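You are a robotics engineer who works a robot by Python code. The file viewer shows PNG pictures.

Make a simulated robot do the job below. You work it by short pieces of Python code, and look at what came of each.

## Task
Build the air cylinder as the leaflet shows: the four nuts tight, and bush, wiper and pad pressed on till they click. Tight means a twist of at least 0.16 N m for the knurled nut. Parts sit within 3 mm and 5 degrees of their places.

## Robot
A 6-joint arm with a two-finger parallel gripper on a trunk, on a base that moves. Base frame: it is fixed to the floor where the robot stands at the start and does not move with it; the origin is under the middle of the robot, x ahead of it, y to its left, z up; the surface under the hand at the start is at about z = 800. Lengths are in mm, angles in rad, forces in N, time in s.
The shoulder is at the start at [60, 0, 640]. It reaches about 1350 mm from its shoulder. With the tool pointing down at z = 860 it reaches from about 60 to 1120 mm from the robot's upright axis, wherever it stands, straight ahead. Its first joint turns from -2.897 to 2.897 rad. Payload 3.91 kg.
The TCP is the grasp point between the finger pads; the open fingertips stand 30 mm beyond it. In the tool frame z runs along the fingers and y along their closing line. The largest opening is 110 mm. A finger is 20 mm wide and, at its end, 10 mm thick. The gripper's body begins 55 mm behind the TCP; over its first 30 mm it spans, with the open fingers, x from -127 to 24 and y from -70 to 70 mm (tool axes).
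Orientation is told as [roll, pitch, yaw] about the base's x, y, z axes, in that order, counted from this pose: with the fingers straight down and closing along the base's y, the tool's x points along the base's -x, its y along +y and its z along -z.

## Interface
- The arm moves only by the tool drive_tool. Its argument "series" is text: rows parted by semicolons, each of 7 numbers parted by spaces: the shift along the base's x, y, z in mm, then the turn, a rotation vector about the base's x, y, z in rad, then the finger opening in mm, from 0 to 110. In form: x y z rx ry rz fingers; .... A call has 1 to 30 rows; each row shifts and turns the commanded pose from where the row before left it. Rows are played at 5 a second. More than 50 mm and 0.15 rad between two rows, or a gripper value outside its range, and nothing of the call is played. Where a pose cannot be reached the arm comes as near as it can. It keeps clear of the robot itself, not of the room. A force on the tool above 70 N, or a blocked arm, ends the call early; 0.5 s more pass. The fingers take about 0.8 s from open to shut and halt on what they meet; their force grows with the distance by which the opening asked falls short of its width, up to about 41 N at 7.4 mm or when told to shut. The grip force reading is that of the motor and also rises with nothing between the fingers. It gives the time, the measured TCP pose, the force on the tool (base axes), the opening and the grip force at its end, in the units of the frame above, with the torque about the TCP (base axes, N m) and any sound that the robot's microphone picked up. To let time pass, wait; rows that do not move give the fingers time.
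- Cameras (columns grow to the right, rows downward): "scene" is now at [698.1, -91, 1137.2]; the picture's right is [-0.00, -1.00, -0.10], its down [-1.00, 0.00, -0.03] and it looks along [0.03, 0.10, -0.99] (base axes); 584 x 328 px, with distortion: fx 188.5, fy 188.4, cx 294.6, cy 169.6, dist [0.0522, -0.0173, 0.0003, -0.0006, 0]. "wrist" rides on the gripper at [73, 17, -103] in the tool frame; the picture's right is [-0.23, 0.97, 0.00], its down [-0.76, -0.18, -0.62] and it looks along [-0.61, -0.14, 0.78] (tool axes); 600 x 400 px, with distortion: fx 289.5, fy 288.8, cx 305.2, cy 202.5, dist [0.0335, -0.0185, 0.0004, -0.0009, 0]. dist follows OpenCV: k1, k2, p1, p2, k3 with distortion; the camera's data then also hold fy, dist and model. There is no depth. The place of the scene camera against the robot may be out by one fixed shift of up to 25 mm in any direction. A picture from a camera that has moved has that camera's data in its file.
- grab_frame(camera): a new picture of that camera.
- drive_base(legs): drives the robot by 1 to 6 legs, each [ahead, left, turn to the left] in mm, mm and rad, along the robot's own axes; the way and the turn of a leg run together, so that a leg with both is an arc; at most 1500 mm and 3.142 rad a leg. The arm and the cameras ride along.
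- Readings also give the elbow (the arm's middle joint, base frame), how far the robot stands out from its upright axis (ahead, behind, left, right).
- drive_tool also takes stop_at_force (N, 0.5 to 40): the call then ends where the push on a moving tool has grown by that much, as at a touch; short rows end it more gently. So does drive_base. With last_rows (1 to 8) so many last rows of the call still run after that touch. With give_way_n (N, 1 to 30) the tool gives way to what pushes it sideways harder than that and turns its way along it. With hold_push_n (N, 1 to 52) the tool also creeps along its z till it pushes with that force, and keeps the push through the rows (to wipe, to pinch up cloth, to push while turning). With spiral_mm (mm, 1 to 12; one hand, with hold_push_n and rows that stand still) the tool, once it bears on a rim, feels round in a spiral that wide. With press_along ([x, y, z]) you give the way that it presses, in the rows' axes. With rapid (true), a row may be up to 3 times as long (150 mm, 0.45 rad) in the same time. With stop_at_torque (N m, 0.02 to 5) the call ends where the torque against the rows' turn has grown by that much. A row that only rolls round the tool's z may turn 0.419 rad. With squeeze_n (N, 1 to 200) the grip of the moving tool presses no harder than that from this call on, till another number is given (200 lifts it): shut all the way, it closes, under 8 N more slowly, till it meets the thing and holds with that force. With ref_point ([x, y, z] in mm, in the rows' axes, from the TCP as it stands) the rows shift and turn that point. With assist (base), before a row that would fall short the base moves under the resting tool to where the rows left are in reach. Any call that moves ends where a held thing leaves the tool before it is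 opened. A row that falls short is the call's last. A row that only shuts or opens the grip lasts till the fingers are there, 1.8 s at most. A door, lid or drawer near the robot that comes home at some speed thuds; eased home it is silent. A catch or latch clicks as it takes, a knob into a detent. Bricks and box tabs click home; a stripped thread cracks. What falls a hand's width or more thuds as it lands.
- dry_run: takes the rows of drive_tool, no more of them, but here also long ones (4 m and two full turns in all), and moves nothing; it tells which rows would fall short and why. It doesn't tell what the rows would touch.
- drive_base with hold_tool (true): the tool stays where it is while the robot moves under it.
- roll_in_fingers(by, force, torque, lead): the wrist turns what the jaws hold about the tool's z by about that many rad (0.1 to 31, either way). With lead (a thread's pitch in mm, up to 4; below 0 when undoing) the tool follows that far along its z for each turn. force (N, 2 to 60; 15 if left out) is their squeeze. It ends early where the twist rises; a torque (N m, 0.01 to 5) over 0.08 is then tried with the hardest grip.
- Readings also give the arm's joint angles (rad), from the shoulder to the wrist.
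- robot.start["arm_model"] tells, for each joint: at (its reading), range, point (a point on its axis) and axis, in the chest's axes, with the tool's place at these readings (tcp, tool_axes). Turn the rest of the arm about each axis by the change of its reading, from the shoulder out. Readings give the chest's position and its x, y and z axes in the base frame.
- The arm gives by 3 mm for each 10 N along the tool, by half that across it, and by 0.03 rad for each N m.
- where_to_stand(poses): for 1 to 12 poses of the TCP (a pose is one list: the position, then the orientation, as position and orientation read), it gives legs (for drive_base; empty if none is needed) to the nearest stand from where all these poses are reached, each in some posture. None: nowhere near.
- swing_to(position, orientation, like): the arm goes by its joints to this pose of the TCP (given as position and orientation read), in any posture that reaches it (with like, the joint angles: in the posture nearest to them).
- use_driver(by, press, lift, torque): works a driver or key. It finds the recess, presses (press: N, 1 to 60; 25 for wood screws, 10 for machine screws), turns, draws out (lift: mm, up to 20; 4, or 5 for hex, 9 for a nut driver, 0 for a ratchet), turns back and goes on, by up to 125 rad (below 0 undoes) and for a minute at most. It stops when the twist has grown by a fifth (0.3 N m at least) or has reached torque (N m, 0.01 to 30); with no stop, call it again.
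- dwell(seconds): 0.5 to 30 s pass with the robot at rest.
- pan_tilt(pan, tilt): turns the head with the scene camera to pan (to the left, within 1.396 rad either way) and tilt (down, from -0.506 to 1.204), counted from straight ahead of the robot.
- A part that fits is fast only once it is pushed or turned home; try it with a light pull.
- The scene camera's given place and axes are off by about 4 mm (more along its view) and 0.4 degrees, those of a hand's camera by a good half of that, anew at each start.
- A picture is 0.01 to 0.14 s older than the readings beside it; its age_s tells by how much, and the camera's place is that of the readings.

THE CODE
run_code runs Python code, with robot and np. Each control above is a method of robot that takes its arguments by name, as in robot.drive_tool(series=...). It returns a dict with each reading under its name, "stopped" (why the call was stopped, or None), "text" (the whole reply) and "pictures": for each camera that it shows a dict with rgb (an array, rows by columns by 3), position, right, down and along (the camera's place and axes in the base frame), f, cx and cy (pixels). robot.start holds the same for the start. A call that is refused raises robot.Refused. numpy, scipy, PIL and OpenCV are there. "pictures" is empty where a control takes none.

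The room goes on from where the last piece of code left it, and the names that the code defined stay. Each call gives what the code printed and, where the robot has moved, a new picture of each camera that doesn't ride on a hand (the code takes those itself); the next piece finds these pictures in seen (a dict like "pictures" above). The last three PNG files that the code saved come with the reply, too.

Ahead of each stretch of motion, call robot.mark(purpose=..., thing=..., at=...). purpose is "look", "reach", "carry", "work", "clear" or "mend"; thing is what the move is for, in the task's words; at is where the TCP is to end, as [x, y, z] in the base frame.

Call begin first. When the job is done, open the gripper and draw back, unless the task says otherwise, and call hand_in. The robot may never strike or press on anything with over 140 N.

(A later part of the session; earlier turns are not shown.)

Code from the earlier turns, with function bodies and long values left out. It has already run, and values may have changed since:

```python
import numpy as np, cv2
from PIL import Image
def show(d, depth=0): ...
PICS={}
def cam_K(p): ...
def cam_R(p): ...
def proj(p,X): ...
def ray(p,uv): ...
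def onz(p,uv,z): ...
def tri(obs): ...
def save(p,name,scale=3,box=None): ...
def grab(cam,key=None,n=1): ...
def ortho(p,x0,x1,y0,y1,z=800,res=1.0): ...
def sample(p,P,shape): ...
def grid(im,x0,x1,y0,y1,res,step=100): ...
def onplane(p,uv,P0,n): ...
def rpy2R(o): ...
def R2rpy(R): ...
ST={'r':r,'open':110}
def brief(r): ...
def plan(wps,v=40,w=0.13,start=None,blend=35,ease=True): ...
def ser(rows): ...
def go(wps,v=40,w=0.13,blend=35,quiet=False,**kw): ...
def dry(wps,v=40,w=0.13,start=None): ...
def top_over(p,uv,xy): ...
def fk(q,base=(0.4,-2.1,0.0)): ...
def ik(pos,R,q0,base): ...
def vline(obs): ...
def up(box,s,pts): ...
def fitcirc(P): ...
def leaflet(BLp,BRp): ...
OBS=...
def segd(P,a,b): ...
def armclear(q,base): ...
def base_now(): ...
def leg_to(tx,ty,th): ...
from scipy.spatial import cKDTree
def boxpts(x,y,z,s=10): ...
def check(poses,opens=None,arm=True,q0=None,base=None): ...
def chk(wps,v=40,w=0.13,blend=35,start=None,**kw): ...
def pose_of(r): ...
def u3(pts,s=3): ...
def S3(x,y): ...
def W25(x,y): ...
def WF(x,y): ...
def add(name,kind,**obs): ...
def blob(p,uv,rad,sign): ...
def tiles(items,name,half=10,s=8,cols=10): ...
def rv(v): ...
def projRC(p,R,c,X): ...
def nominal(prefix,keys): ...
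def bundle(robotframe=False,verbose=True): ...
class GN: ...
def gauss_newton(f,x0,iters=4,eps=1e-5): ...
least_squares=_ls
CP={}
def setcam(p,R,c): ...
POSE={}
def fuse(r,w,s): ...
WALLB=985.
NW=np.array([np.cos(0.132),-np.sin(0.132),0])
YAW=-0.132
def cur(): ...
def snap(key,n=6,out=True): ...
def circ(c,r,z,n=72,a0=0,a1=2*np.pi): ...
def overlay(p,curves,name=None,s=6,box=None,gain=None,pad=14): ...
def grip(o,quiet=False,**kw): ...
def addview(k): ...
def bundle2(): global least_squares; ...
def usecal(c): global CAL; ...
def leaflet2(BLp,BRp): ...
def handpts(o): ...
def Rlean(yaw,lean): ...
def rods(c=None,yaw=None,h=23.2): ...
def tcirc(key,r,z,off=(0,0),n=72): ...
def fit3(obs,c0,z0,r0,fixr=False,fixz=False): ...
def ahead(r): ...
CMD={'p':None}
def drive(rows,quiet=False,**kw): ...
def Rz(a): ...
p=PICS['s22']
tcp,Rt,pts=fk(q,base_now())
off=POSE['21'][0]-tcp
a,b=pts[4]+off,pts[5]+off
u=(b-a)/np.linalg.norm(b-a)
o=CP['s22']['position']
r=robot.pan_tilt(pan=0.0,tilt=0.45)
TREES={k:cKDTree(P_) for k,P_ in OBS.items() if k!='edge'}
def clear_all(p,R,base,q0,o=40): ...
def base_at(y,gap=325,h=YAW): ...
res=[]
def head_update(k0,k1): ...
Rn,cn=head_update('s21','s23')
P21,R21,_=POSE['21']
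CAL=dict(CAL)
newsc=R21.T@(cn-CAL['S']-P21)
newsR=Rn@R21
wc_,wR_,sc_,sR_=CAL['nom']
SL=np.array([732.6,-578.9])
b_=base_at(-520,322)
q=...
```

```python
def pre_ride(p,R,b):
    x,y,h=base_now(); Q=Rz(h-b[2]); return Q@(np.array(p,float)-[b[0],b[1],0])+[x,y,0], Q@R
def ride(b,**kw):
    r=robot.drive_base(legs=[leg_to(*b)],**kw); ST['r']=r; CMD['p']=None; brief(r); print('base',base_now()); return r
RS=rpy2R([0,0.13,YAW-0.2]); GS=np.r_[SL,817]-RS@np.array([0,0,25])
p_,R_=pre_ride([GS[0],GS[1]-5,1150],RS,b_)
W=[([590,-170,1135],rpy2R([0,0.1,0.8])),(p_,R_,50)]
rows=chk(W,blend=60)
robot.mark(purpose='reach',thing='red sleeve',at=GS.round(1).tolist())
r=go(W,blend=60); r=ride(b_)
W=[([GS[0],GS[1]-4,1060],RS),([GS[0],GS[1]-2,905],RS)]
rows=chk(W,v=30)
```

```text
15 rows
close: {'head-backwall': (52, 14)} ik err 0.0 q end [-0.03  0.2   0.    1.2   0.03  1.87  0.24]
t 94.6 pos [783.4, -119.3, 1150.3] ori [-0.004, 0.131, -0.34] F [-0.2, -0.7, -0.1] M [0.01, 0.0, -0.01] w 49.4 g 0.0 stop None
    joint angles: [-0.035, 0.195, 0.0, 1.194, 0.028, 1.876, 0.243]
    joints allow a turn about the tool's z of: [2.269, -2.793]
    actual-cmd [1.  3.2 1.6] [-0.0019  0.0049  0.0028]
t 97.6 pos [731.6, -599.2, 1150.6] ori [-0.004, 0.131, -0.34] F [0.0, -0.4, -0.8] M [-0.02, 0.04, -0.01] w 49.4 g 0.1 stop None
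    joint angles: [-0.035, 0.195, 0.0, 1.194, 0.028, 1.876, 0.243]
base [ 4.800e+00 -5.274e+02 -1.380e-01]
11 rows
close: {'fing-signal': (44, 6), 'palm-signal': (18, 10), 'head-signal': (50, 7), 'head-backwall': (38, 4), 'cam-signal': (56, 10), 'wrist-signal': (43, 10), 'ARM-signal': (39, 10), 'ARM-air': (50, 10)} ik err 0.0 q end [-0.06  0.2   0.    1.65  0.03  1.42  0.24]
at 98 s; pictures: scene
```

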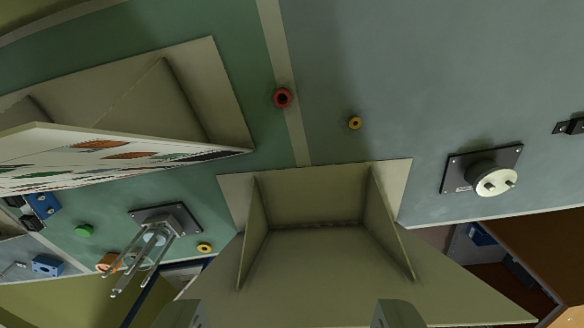

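```python
P,R=snap('24')
print('sleeve',onz(CP['s24'],[283,98],822), 'pred',proj(CP['s24'],[732.6,-578.9,822]))
overlay(CP['s24'],[OBS['signal'][-62:],OBS['signal'][61::62],OBS['air'][61::62],circ(SL,13,822,20)],'a.png',3,(0,0,584,328));
```

```text
fused [ 731.4  -599.01 1150.73] [-0.0031  0.1309 -0.3408]
sleeve [[ 733.1287357 -580.9640794  822.       ]] pred [[281.95151304  98.77002256]]
a.png box (0, 0, 584, 328) s 3
at 98 s; pictures: s.png, w.png, a.png
```

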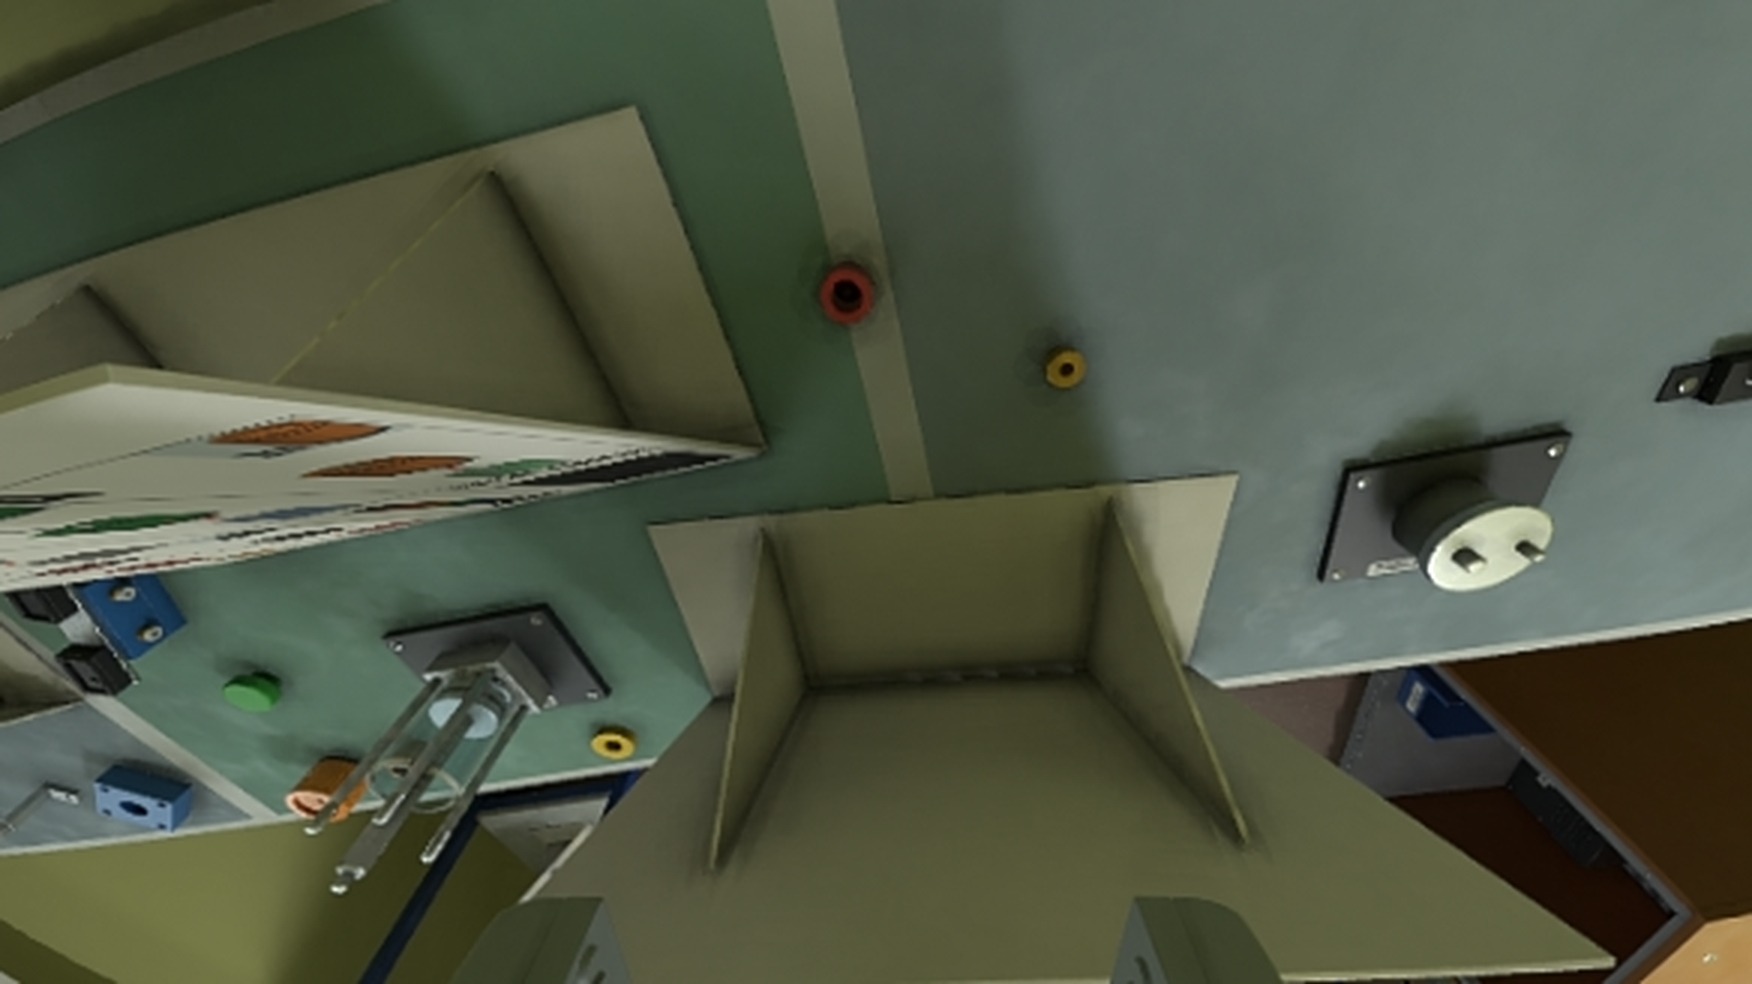

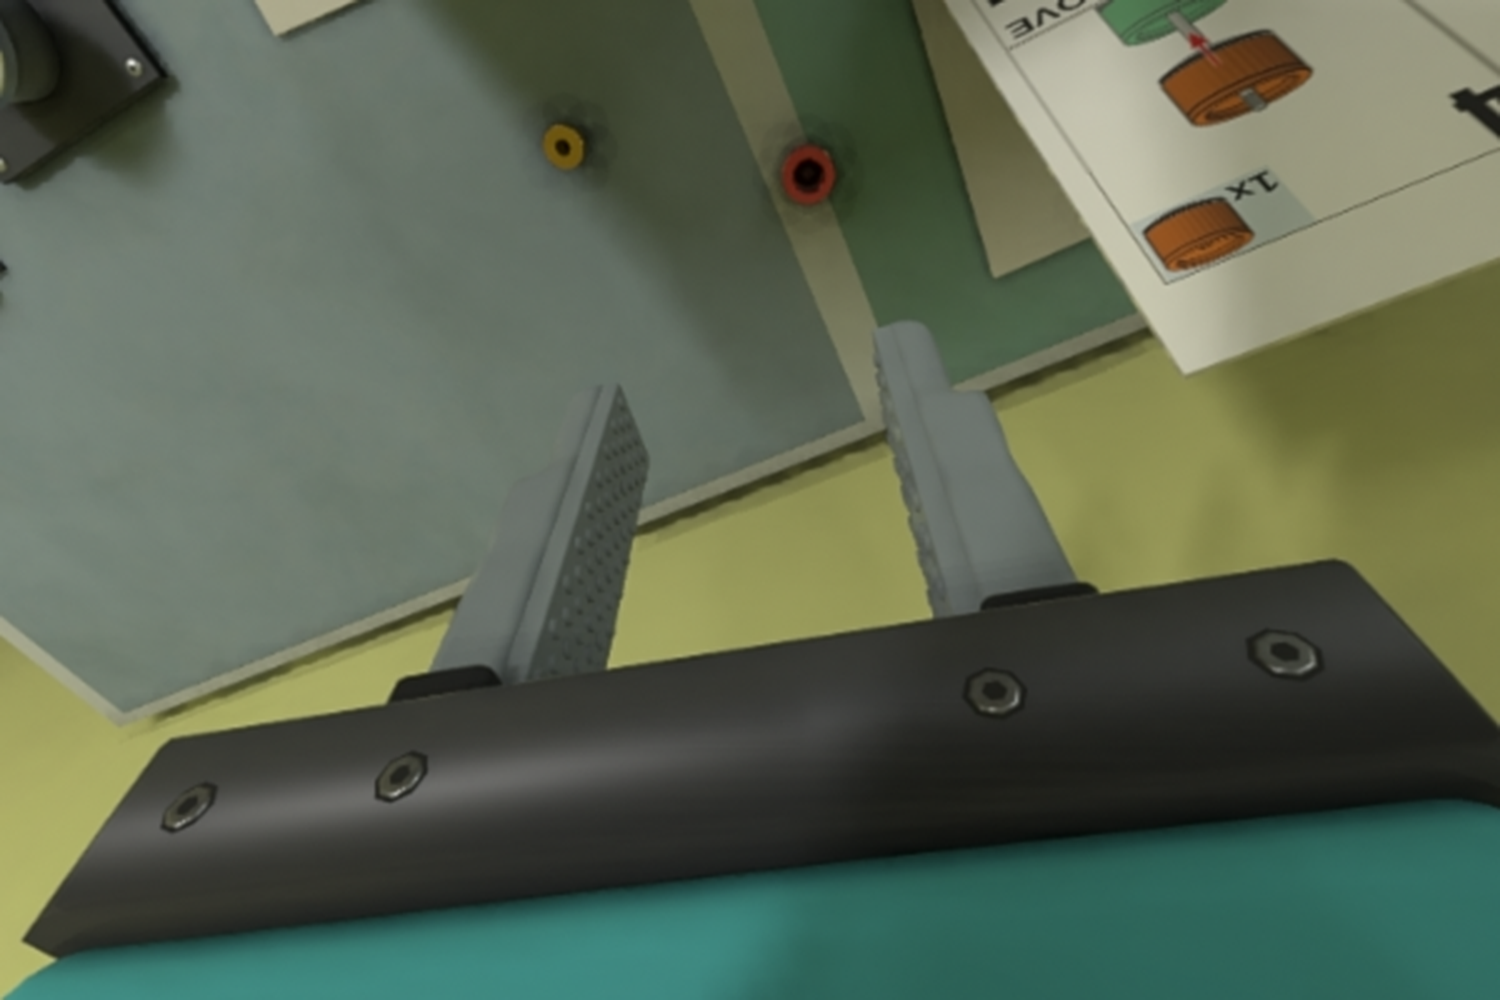

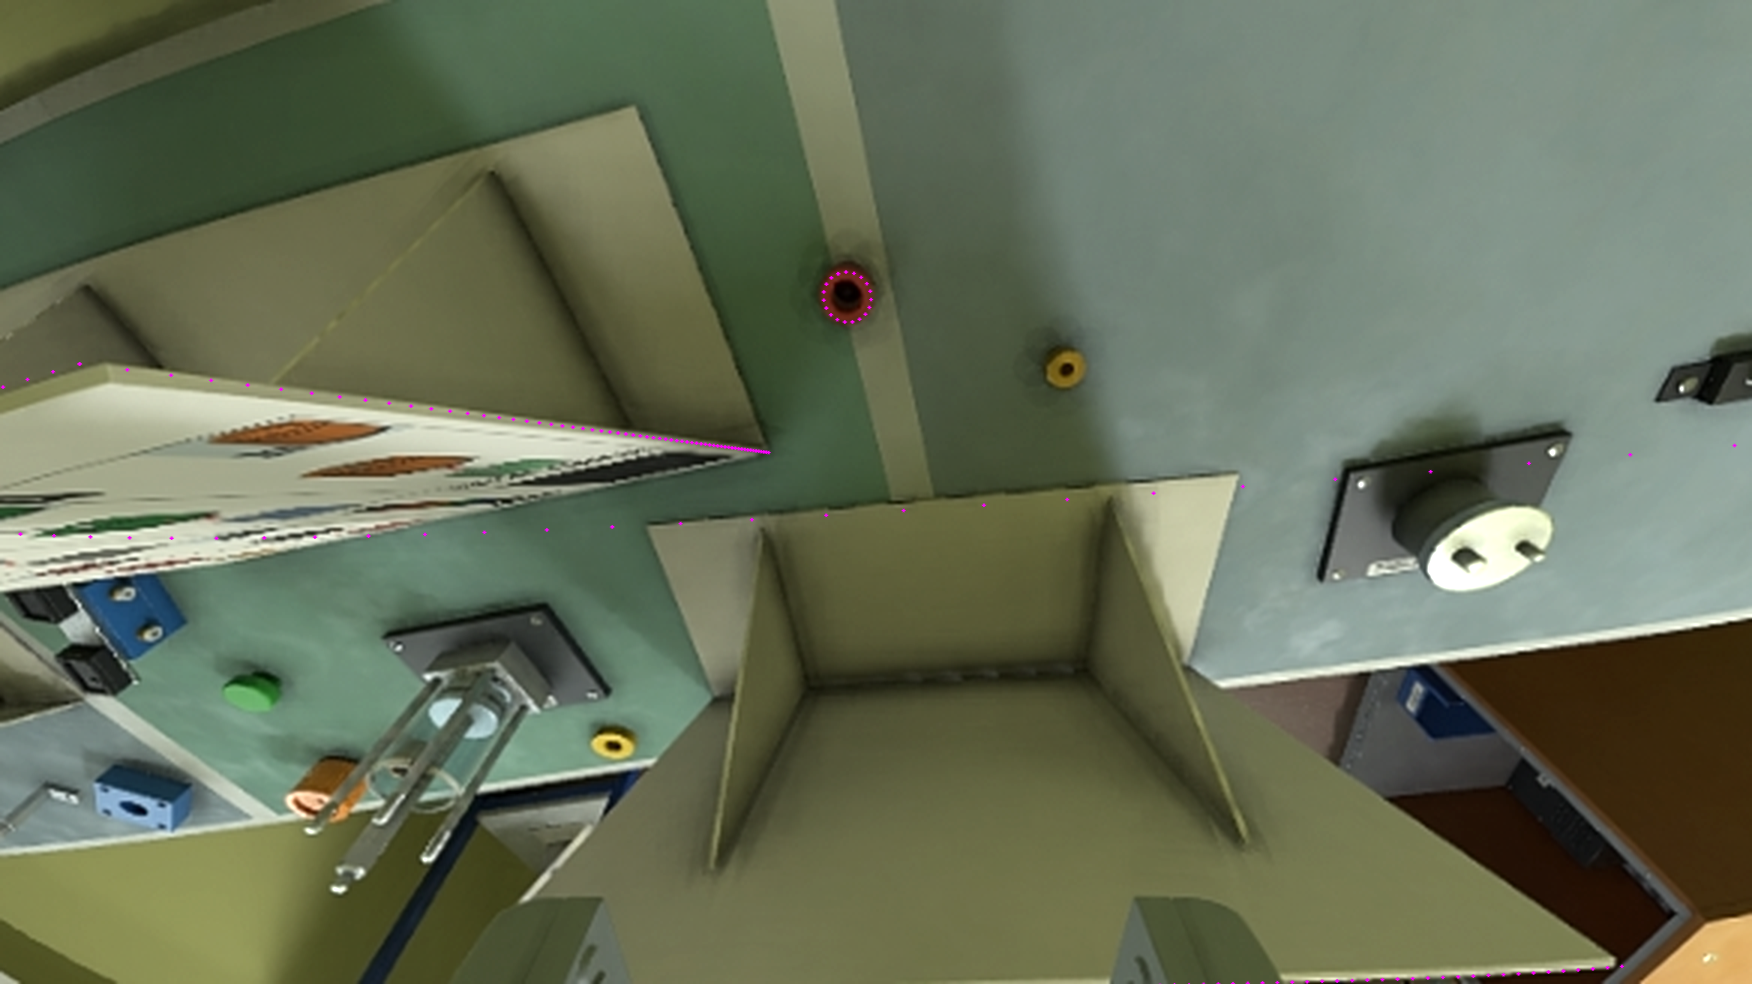

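```python
W=[([GS[0],GS[1]-12,1060],RS),([GS[0],GS[1]-8,930],RS),([GS[0],GS[1],880],RS,46)]
rows=chk(W,v=30)
r=go(W,v=30)
P,R=snap('25')
```

```text
12 rows
close: {'fing-signal': (48, 10), 'palm-signal': (17, 11), 'head-signal': (51, 11), 'head-backwall': (37, 4), 'cam-signal': (46, 11), 'wrist-signal': (39, 11), 'ARM-signal': (34, 11), 'ARM-air': (35, 11)} ik err 0.0 q end [-0.06  0.21  0.    1.69  0.03  1.38  0.24]
t 100.6 pos [736.0, -581.7, 881.9] ori [0.0, 0.132, -0.333] F [-1.1, 0.4, 1.0] M [0.04, -0.04, 0.04] w 46.0 g 0.2 stop None
    joint angles: [-0.061, 0.192, 0.0, 1.693, 0.035, 1.382, 0.243]
    joints allow a turn about the tool's z of: [2.618, -3.142]
    actual-cmd [ 0.3 -1.7  1.9] [ 0.0007  0.0019 -0.001 ]
fused [ 735.8  -580.85  881.21] [ 1.000e-04  1.331e-01 -3.320e-01]
at 101 s; pictures: scene, s.png, w.png
```

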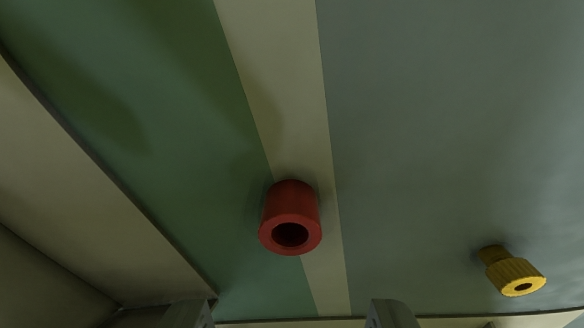

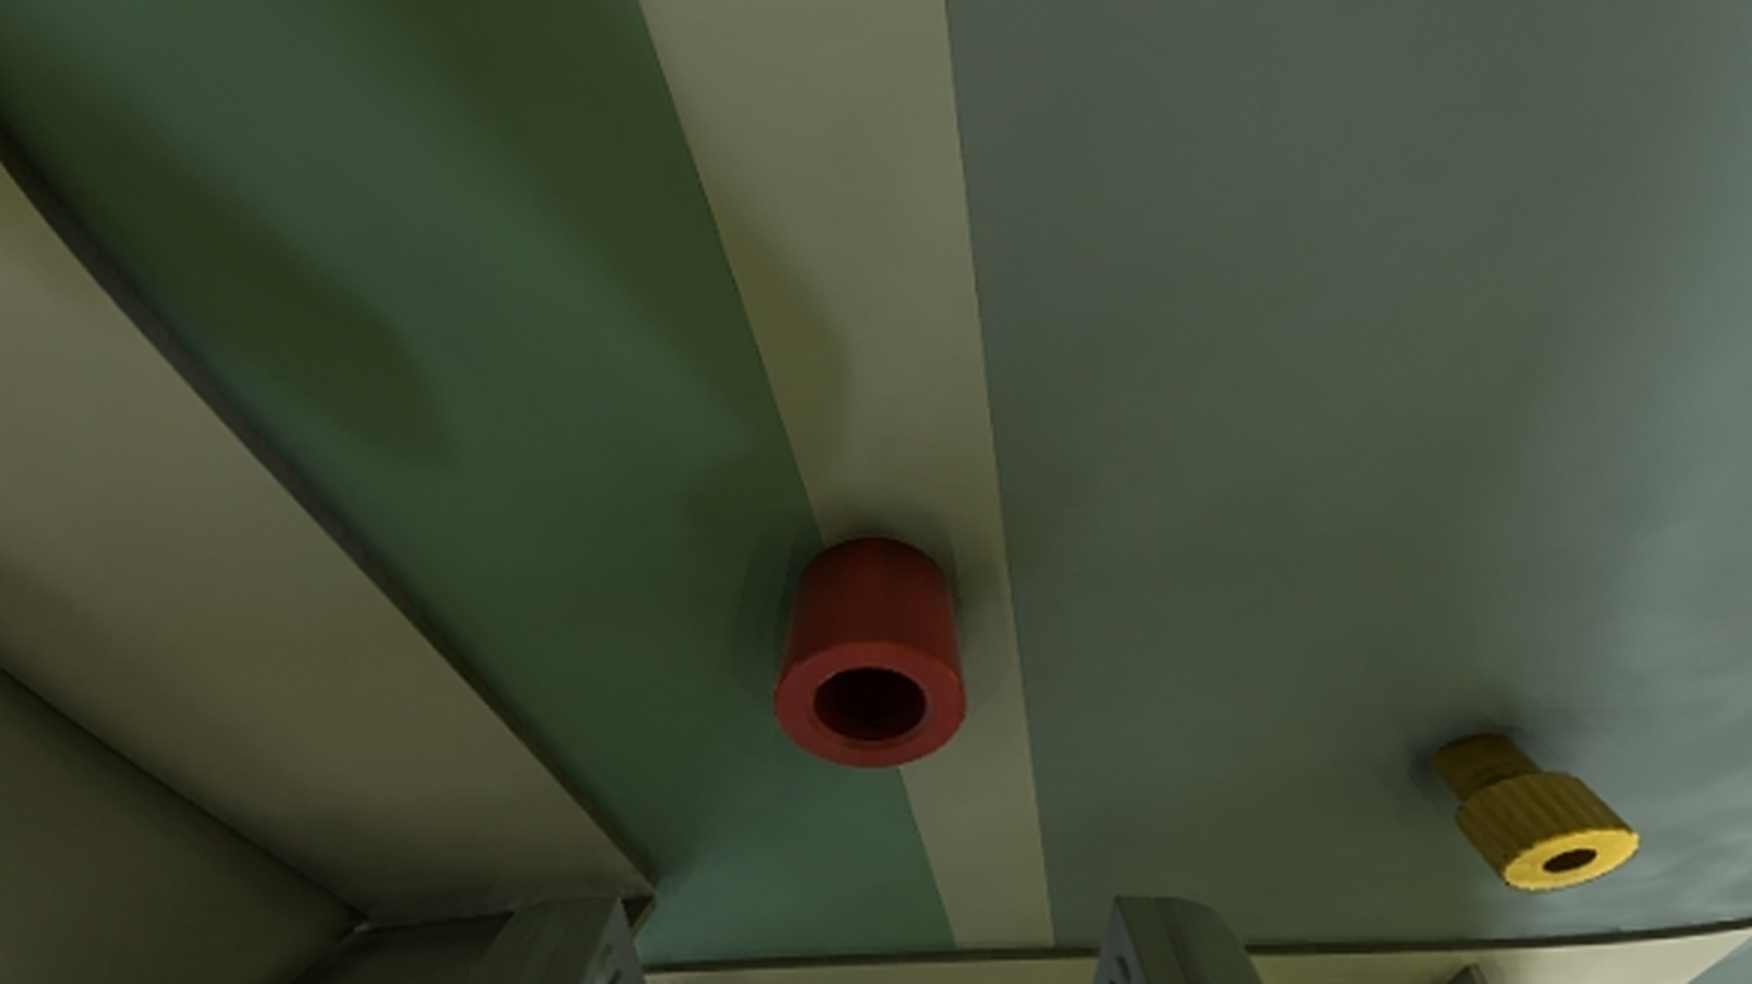

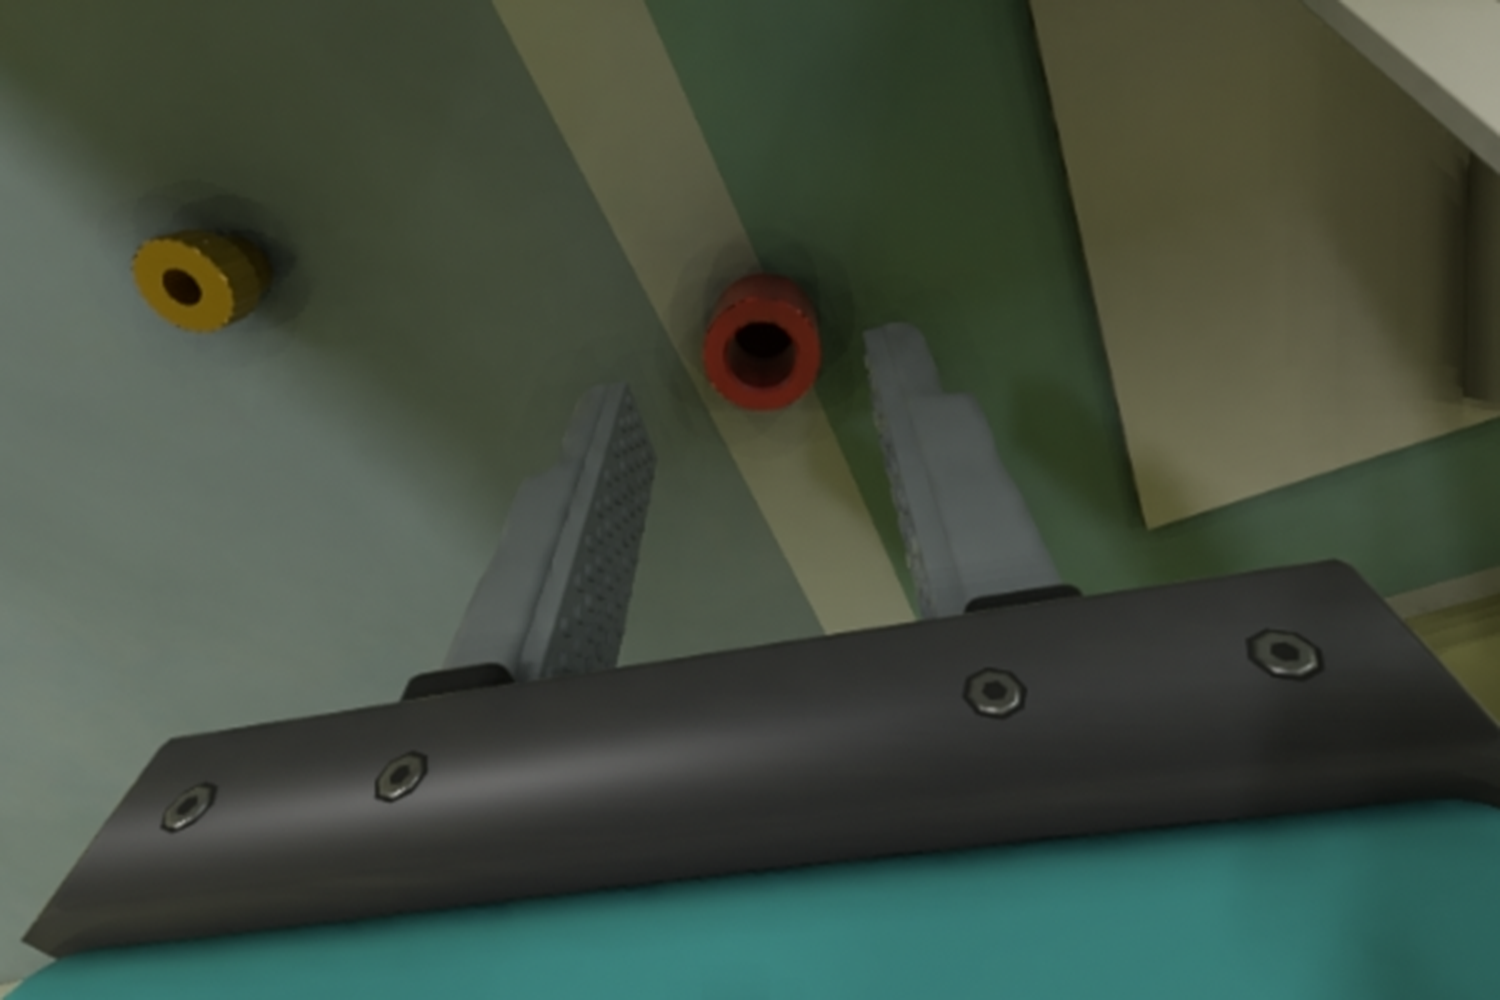

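```python
from scipy.ndimage import map_coordinates, gaussian_filter
def edgepts(p,c,r,z,rng=3.0,n=90,arcs=None,minc=6):
    a=np.linspace(0,2*np.pi,n,endpoint=False); C=np.c_[c[0]+r*np.cos(a),c[1]+r*np.sin(a),np.full(n,z)]
    uv=proj(p,C); t=np.roll(uv,-1,0)-np.roll(uv,1,0); nn=np.c_[t[:,1],-t[:,0]]; nn/=np.linalg.norm(nn,axis=1,keepdims=True)
    cen=proj(p,[c[0],c[1],z])[0]; ia=np.degrees(np.arctan2(-(uv[:,1]-cen[1]),uv[:,0]-cen[0]))%360   # picture angle, 90 = up
    s=np.arange(-rng-1,rng+1.01,0.25); im=gaussian_filter(p['rgb'].astype(float),(0.6,0.6,0)); out=[]; H,Wd=im.shape[:2]
    for i in range(n):
        if arcs and not any((ia[i]-a0)%360<=(a1-a0)%360 for a0,a1 in arcs): continue
        q=uv[i]+s[:,None]*nn[i]
        if q.min()<0 or q[:,0].max()>Wd-1 or q[:,1].max()>H-1: continue
        pr=np.array([map_coordinates(im[:,:,k],[q[:,1],q[:,0]],order=1) for k in range(3)]).T
        g=np.linalg.norm(pr[4:]-pr[:-4],axis=1); ss=s[2:-2]; j=np.argmax(g*np.exp(-0.15*(ss/rng)**2))
        if g[j]<minc or j==0 or j==len(g)-1: continue
        lo,hi=max(0,j-3),min(len(g),j+4); w=np.clip(g[lo:hi]-0.6*g[j],0,None); out.append(uv[i]+nn[i]*(w@ss[lo:hi])/w.sum())
    return np.array(out).reshape(-1,2)
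def autofit(cams,c,z,r,fixr=False,fixz=False,rng=3.0,name=None,minc=6,quiet=False):
    """cams: list of (key, arcs)"""
    x=np.array([c[0],c[1],z,r],float)
    for it,rg in enumerate((rng,max(1.5,rng*0.6),1.2)):
        obs=[(CP[k],edgepts(CP[k],x[:2],x[3],x[2],rg,arcs=a,minc=minc)) for k,a in cams]; obs=[o for o in obs if len(o[1])]
        def f(y):
            zz=z if fixz else y[2]; rr=r if fixr else y[3]
            return np.concatenate([np.linalg.norm(onz(p,uv,zz)[:,:2]-y[:2],axis=1)-rr for p,uv in obs]+[[1e-3*(y[2]-z),1e-3*(y[3]-r)]])
        s=least_squares(f,x,loss='cauchy',f_scale=0.2); x=s.x
    if not quiet: print('fit',x.round(2),'med',np.median(np.abs(s.fun)).round(2),[len(o[1]) for o in obs])
    if name:
        T=[]
        for p,uv in obs:
            C=circ(x[:2],x[3],x[2],40); u_=proj(p,C); m=u_.mean(0); h=int(np.abs(u_-m).max()*1.5+4); H,Wd=p['rgb'].shape[:2]
            box=(max(0,int(m[0])-h),max(0,int(m[1])-h),min(Wd,int(m[0])+h),min(H,int(m[1])+h)); im=overlay(p,[C],None,max(2,int(700/(2*h))),box)
            c_=np.zeros((720,720,3),np.uint8); im=im[:720,:720]; c_[:im.shape[0],:im.shape[1]]=im; T.append(c_)
        Image.fromarray(np.hstack(T)).save(name)
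    return x
x=autofit([('s25',[(150,30)]),('w25',[(150,30)])],SL,822,14,name='a.png'); SLV=x
x=autofit([('s25',None),('w25',None)],[651,-685.2],820,11,name='b.png'); NUTD=x
```

```text
fit [ 733.52 -579.41  823.26   13.9 ] med 0.12 [66, 61]
fit [ 651.5  -684.53  821.69   10.53] med 0.13 [90, 90]
at 101 s; pictures: a.png, b.png
```

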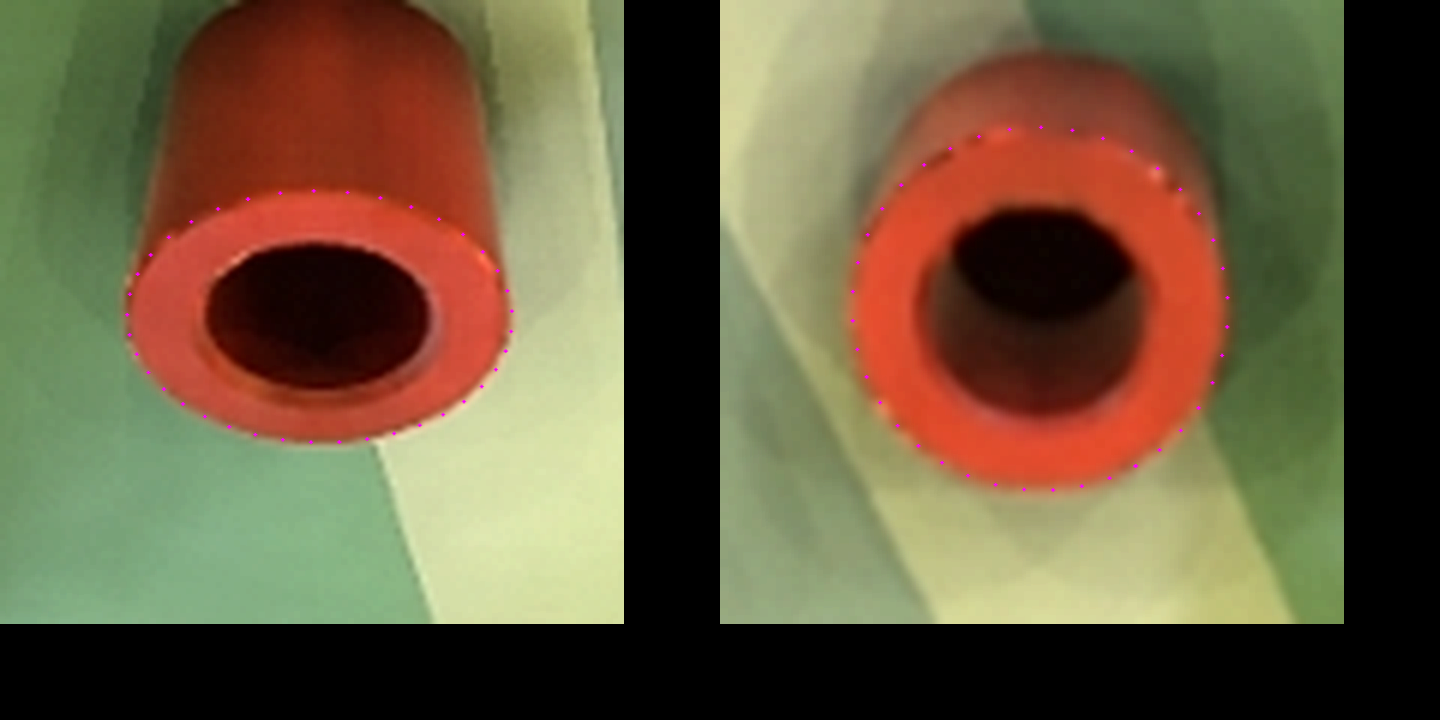

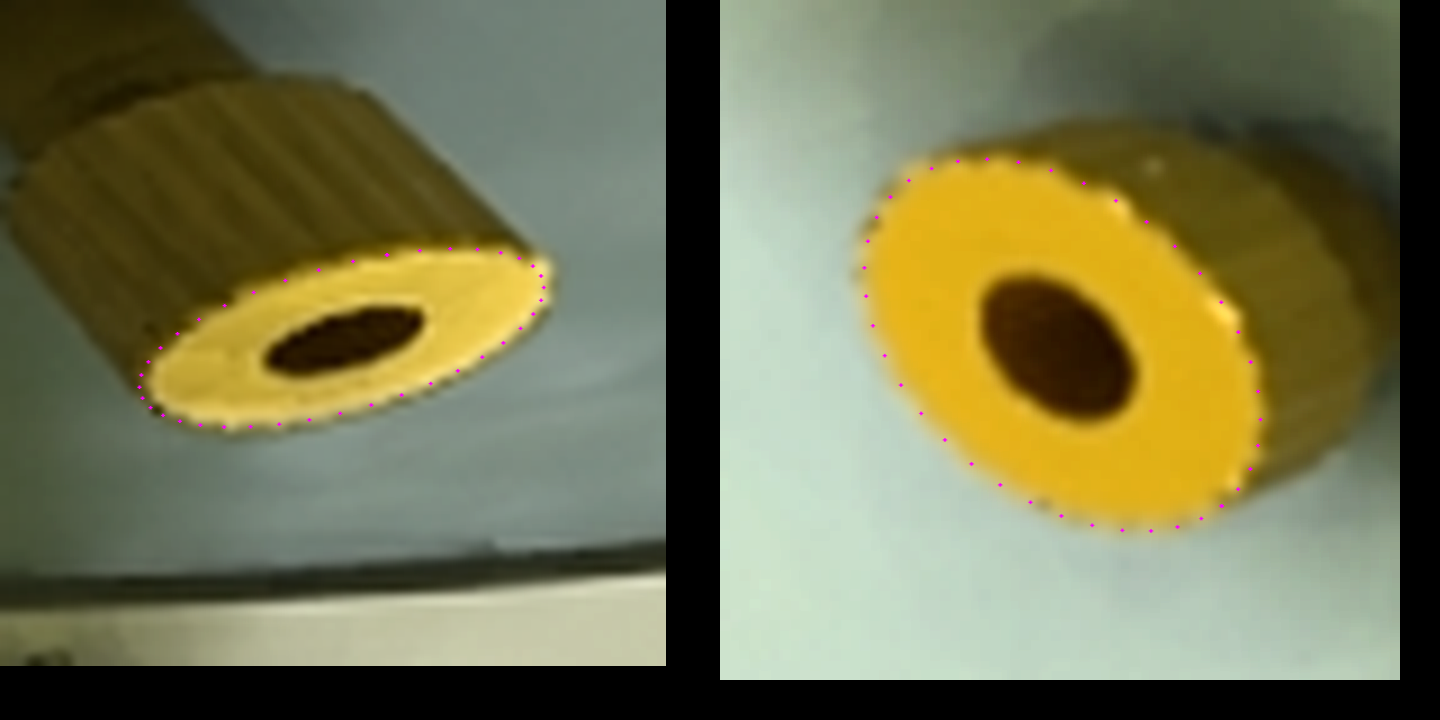

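```python
GS=np.r_[SLV[:2],818]-RS@np.array([0,0,24]); print(GS)
q,e,out=clear_all(GS,RS,base_now(),ST['r']['joint angles']); print({k:round(v) for k,v in out.items() if v<40})
robot.mark(purpose='reach',thing='red sleeve',at=GS.round(1).tolist())
r=go([(GS,RS,40)],v=8,stop_at_force=5)
if not r['stopped']:
    r=grip(0,squeeze_n=25)
    P,R=snap('26'); x=autofit([('w26',[(60,120),(220,320)])],SLV,823.3,13.9,fixr=True,fixz=True,name='a.png'); print(R.T@(np.r_[x[:2],800]-P))
```

```text
[ 736.45791838 -580.42077793  841.79748545]
{'fore-air': 23, 'wl-signal': 40, 'palm-signal': 22, 'head-wall': 39, 'cam-signal': 39, 'wrist-signal': 35}
t 102.8 pos [736.5, -579.6, 839.2] ori [0.001, 0.127, -0.332] F [0.5, 0.4, 0.3] M [0.02, -0.05, 0.02] w 40.6 g 0.1 stop None
    joint angles: [-0.063, 0.211, 0.0, 1.747, 0.031, 1.302, 0.244]
    joints allow a turn about the tool's z of: [2.618, -3.142]
    actual-cmd [ 0.2 -0.1 -1.4] [ 0.001  -0.0003 -0.0001]
t 103.9 pos [736.9, -579.8, 838.9] ori [-0.002, 0.129, -0.332] F [-1.2, 0.7, -0.1] M [0.0, -0.02, 0.02] w 26.9 g 24.3 stop None
    mean force: [0.02, -0.11, 0.0]
    joint angles: [-0.063, 0.213, 0.0, 1.745, 0.031, 1.306, 0.244]
    joints allow a turn about the tool's z of: [2.618, -3.142]
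    actual-cmd [ 0.6 -0.3 -1.7] [-0.0011  0.0026  0.0002]
fused [ 736.87 -579.8   838.79] [-0.0018  0.1301 -0.3308]
fit [ 733.76 -578.76  823.3    13.9 ] med 0.05 [26]
[-1.78327202  0.04471455 38.88828431]
at 104 s; pictures: scene, s.png, w.png, a.png
```

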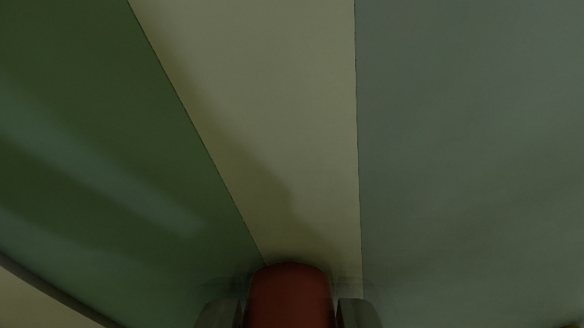

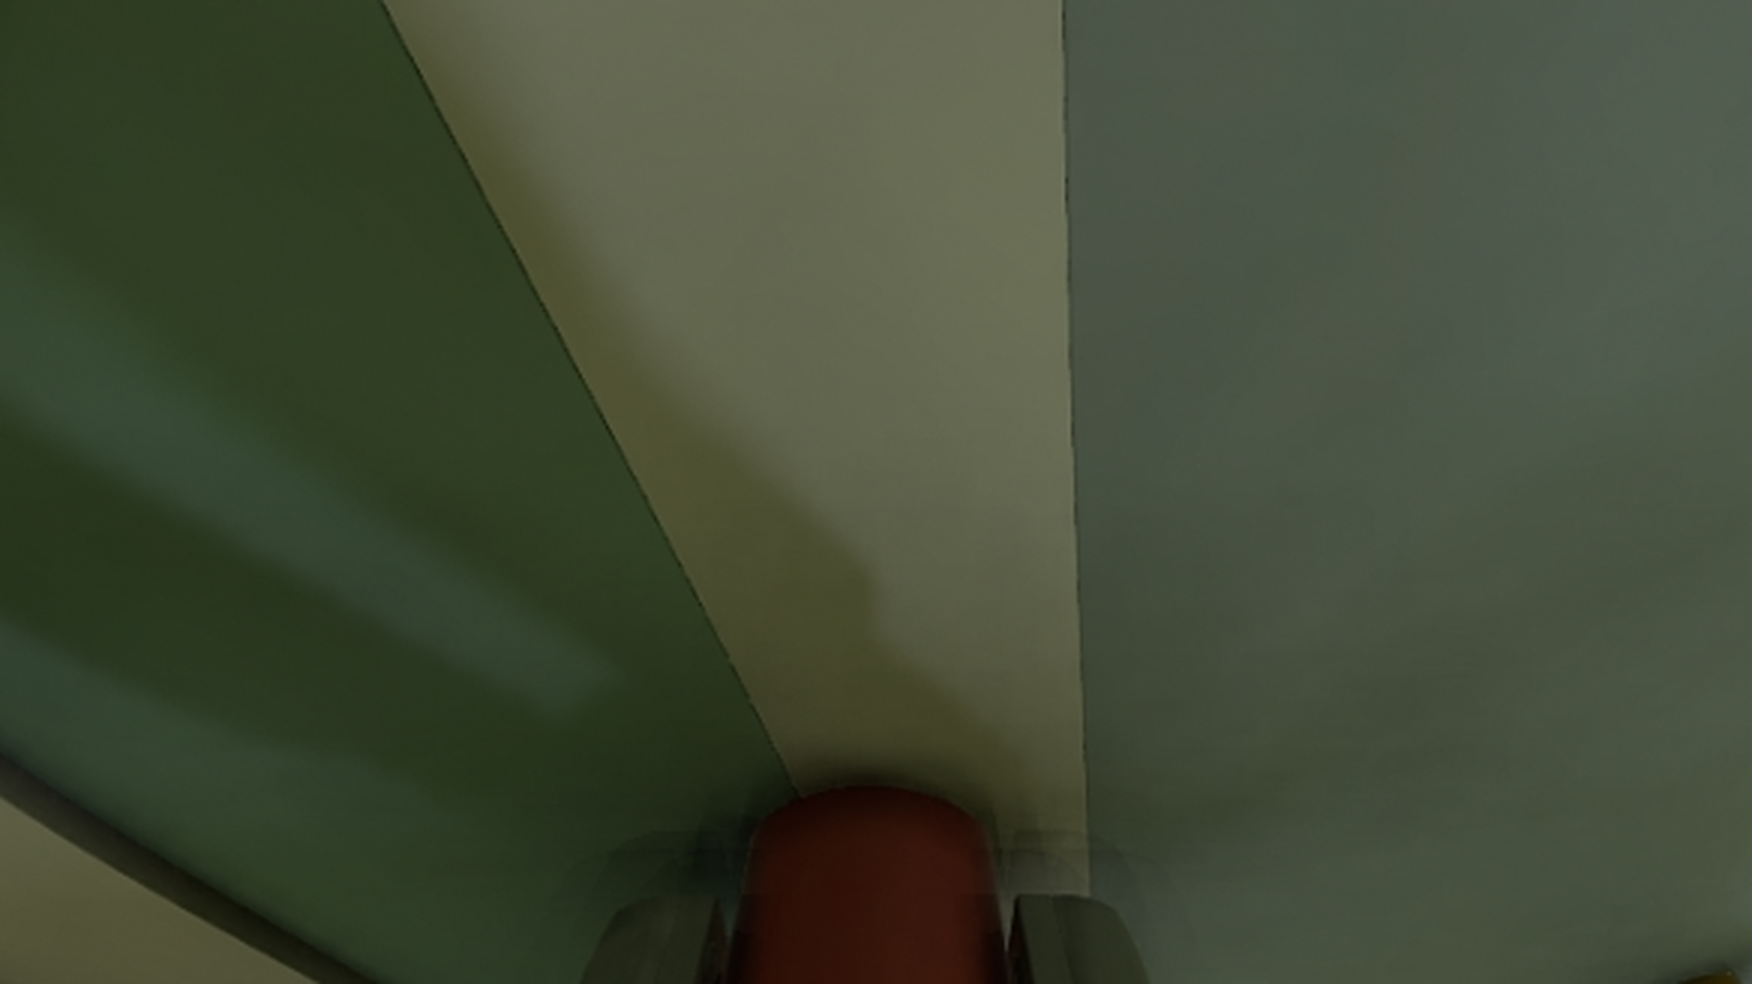

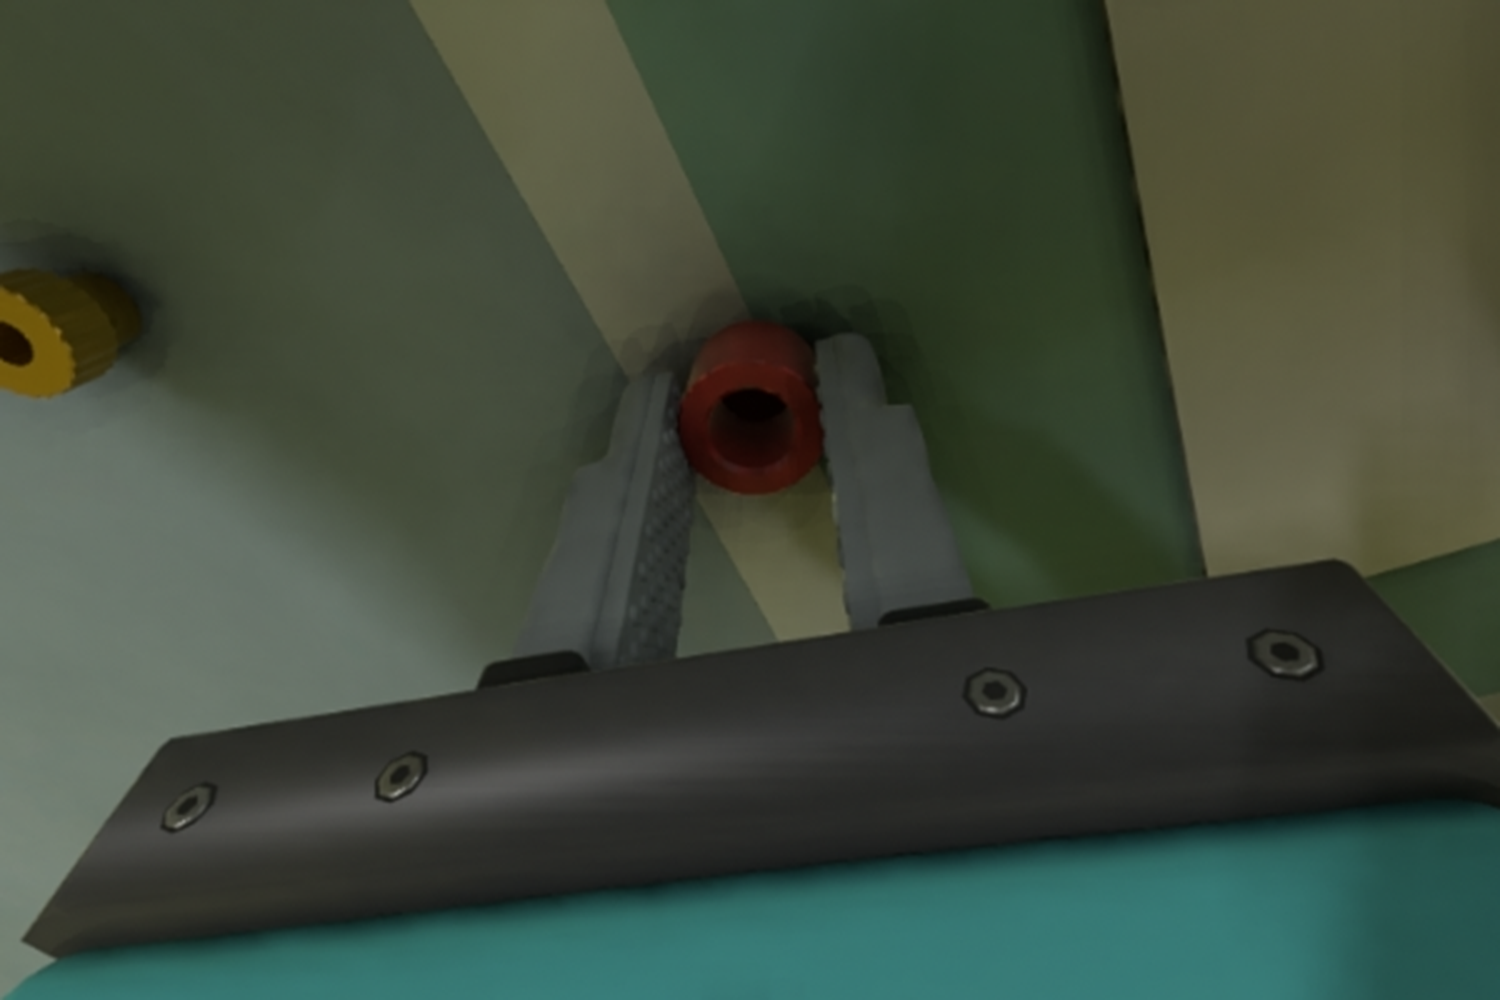

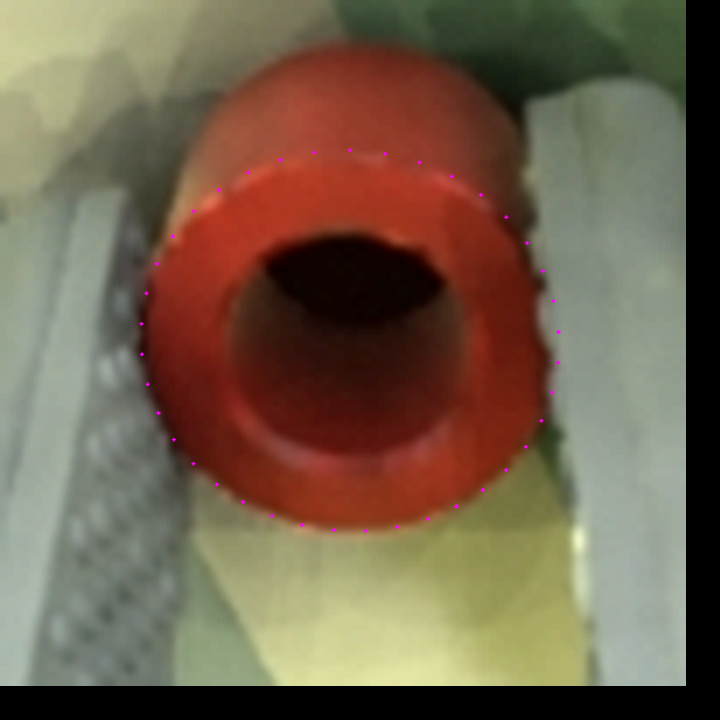

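```python
P26,R26,_=POSE['26']; HB=R26.T@(np.r_[x[:2],800]-P26)
RH=Rz(YAW-R2rpy(R26)[2])@R26; TIP=np.array([545.3,-185.9,975.0])
HP=np.r_[TIP[:2],982]-RH@HB; print(HP)
W=[([736,-586,900],R26),([728,-592,1135],R26),([640,-380,1150],RH),(HP+[8,-10,80],RH),(HP,RH)]
rows=chk(W,v=36,blend=50)
robot.mark(purpose='carry',thing='red sleeve',at=HP.round(1).tolist())
r=go(W,v=36,blend=50)
P,R=snap('27')
```

```text
[ 548.55027278 -186.30460686 1020.79114249]
25 rows
close: {'fing-air': (52, 16), 'palm-signal': (20, 0), 'head-signal': (54, 1), 'head-backwall': (38, 0), 'cam-signal': (40, 0), 'wrist-signal': (36, 0), 'ARM-signal': (34, 0), 'ARM-air': (19, 0)} ik err 0.0 q end [-0.73  0.04  0.    1.63  0.09  1.57  0.72]
t 109.4 pos [548.2, -185.3, 1021.9] ori [-0.003, 0.127, -0.133] F [-0.9, 0.0, 0.2] M [0.02, 0.0, 0.0] w 26.9 g 24.1 stop None
    joint angles: [-0.737, 0.026, 0.0, 1.634, 0.084, 1.574, 0.726]
    joints allow a turn about the tool's z of: [2.269, -3.665]
    actual-cmd [ 0.2  0.7 -0.7] [-0.0029  0.0005  0.0006]
fused [ 548.07 -185.95 1022.29] [-0.0015  0.1279 -0.1332]
at 109 s; pictures: scene, s.png, w.png
```

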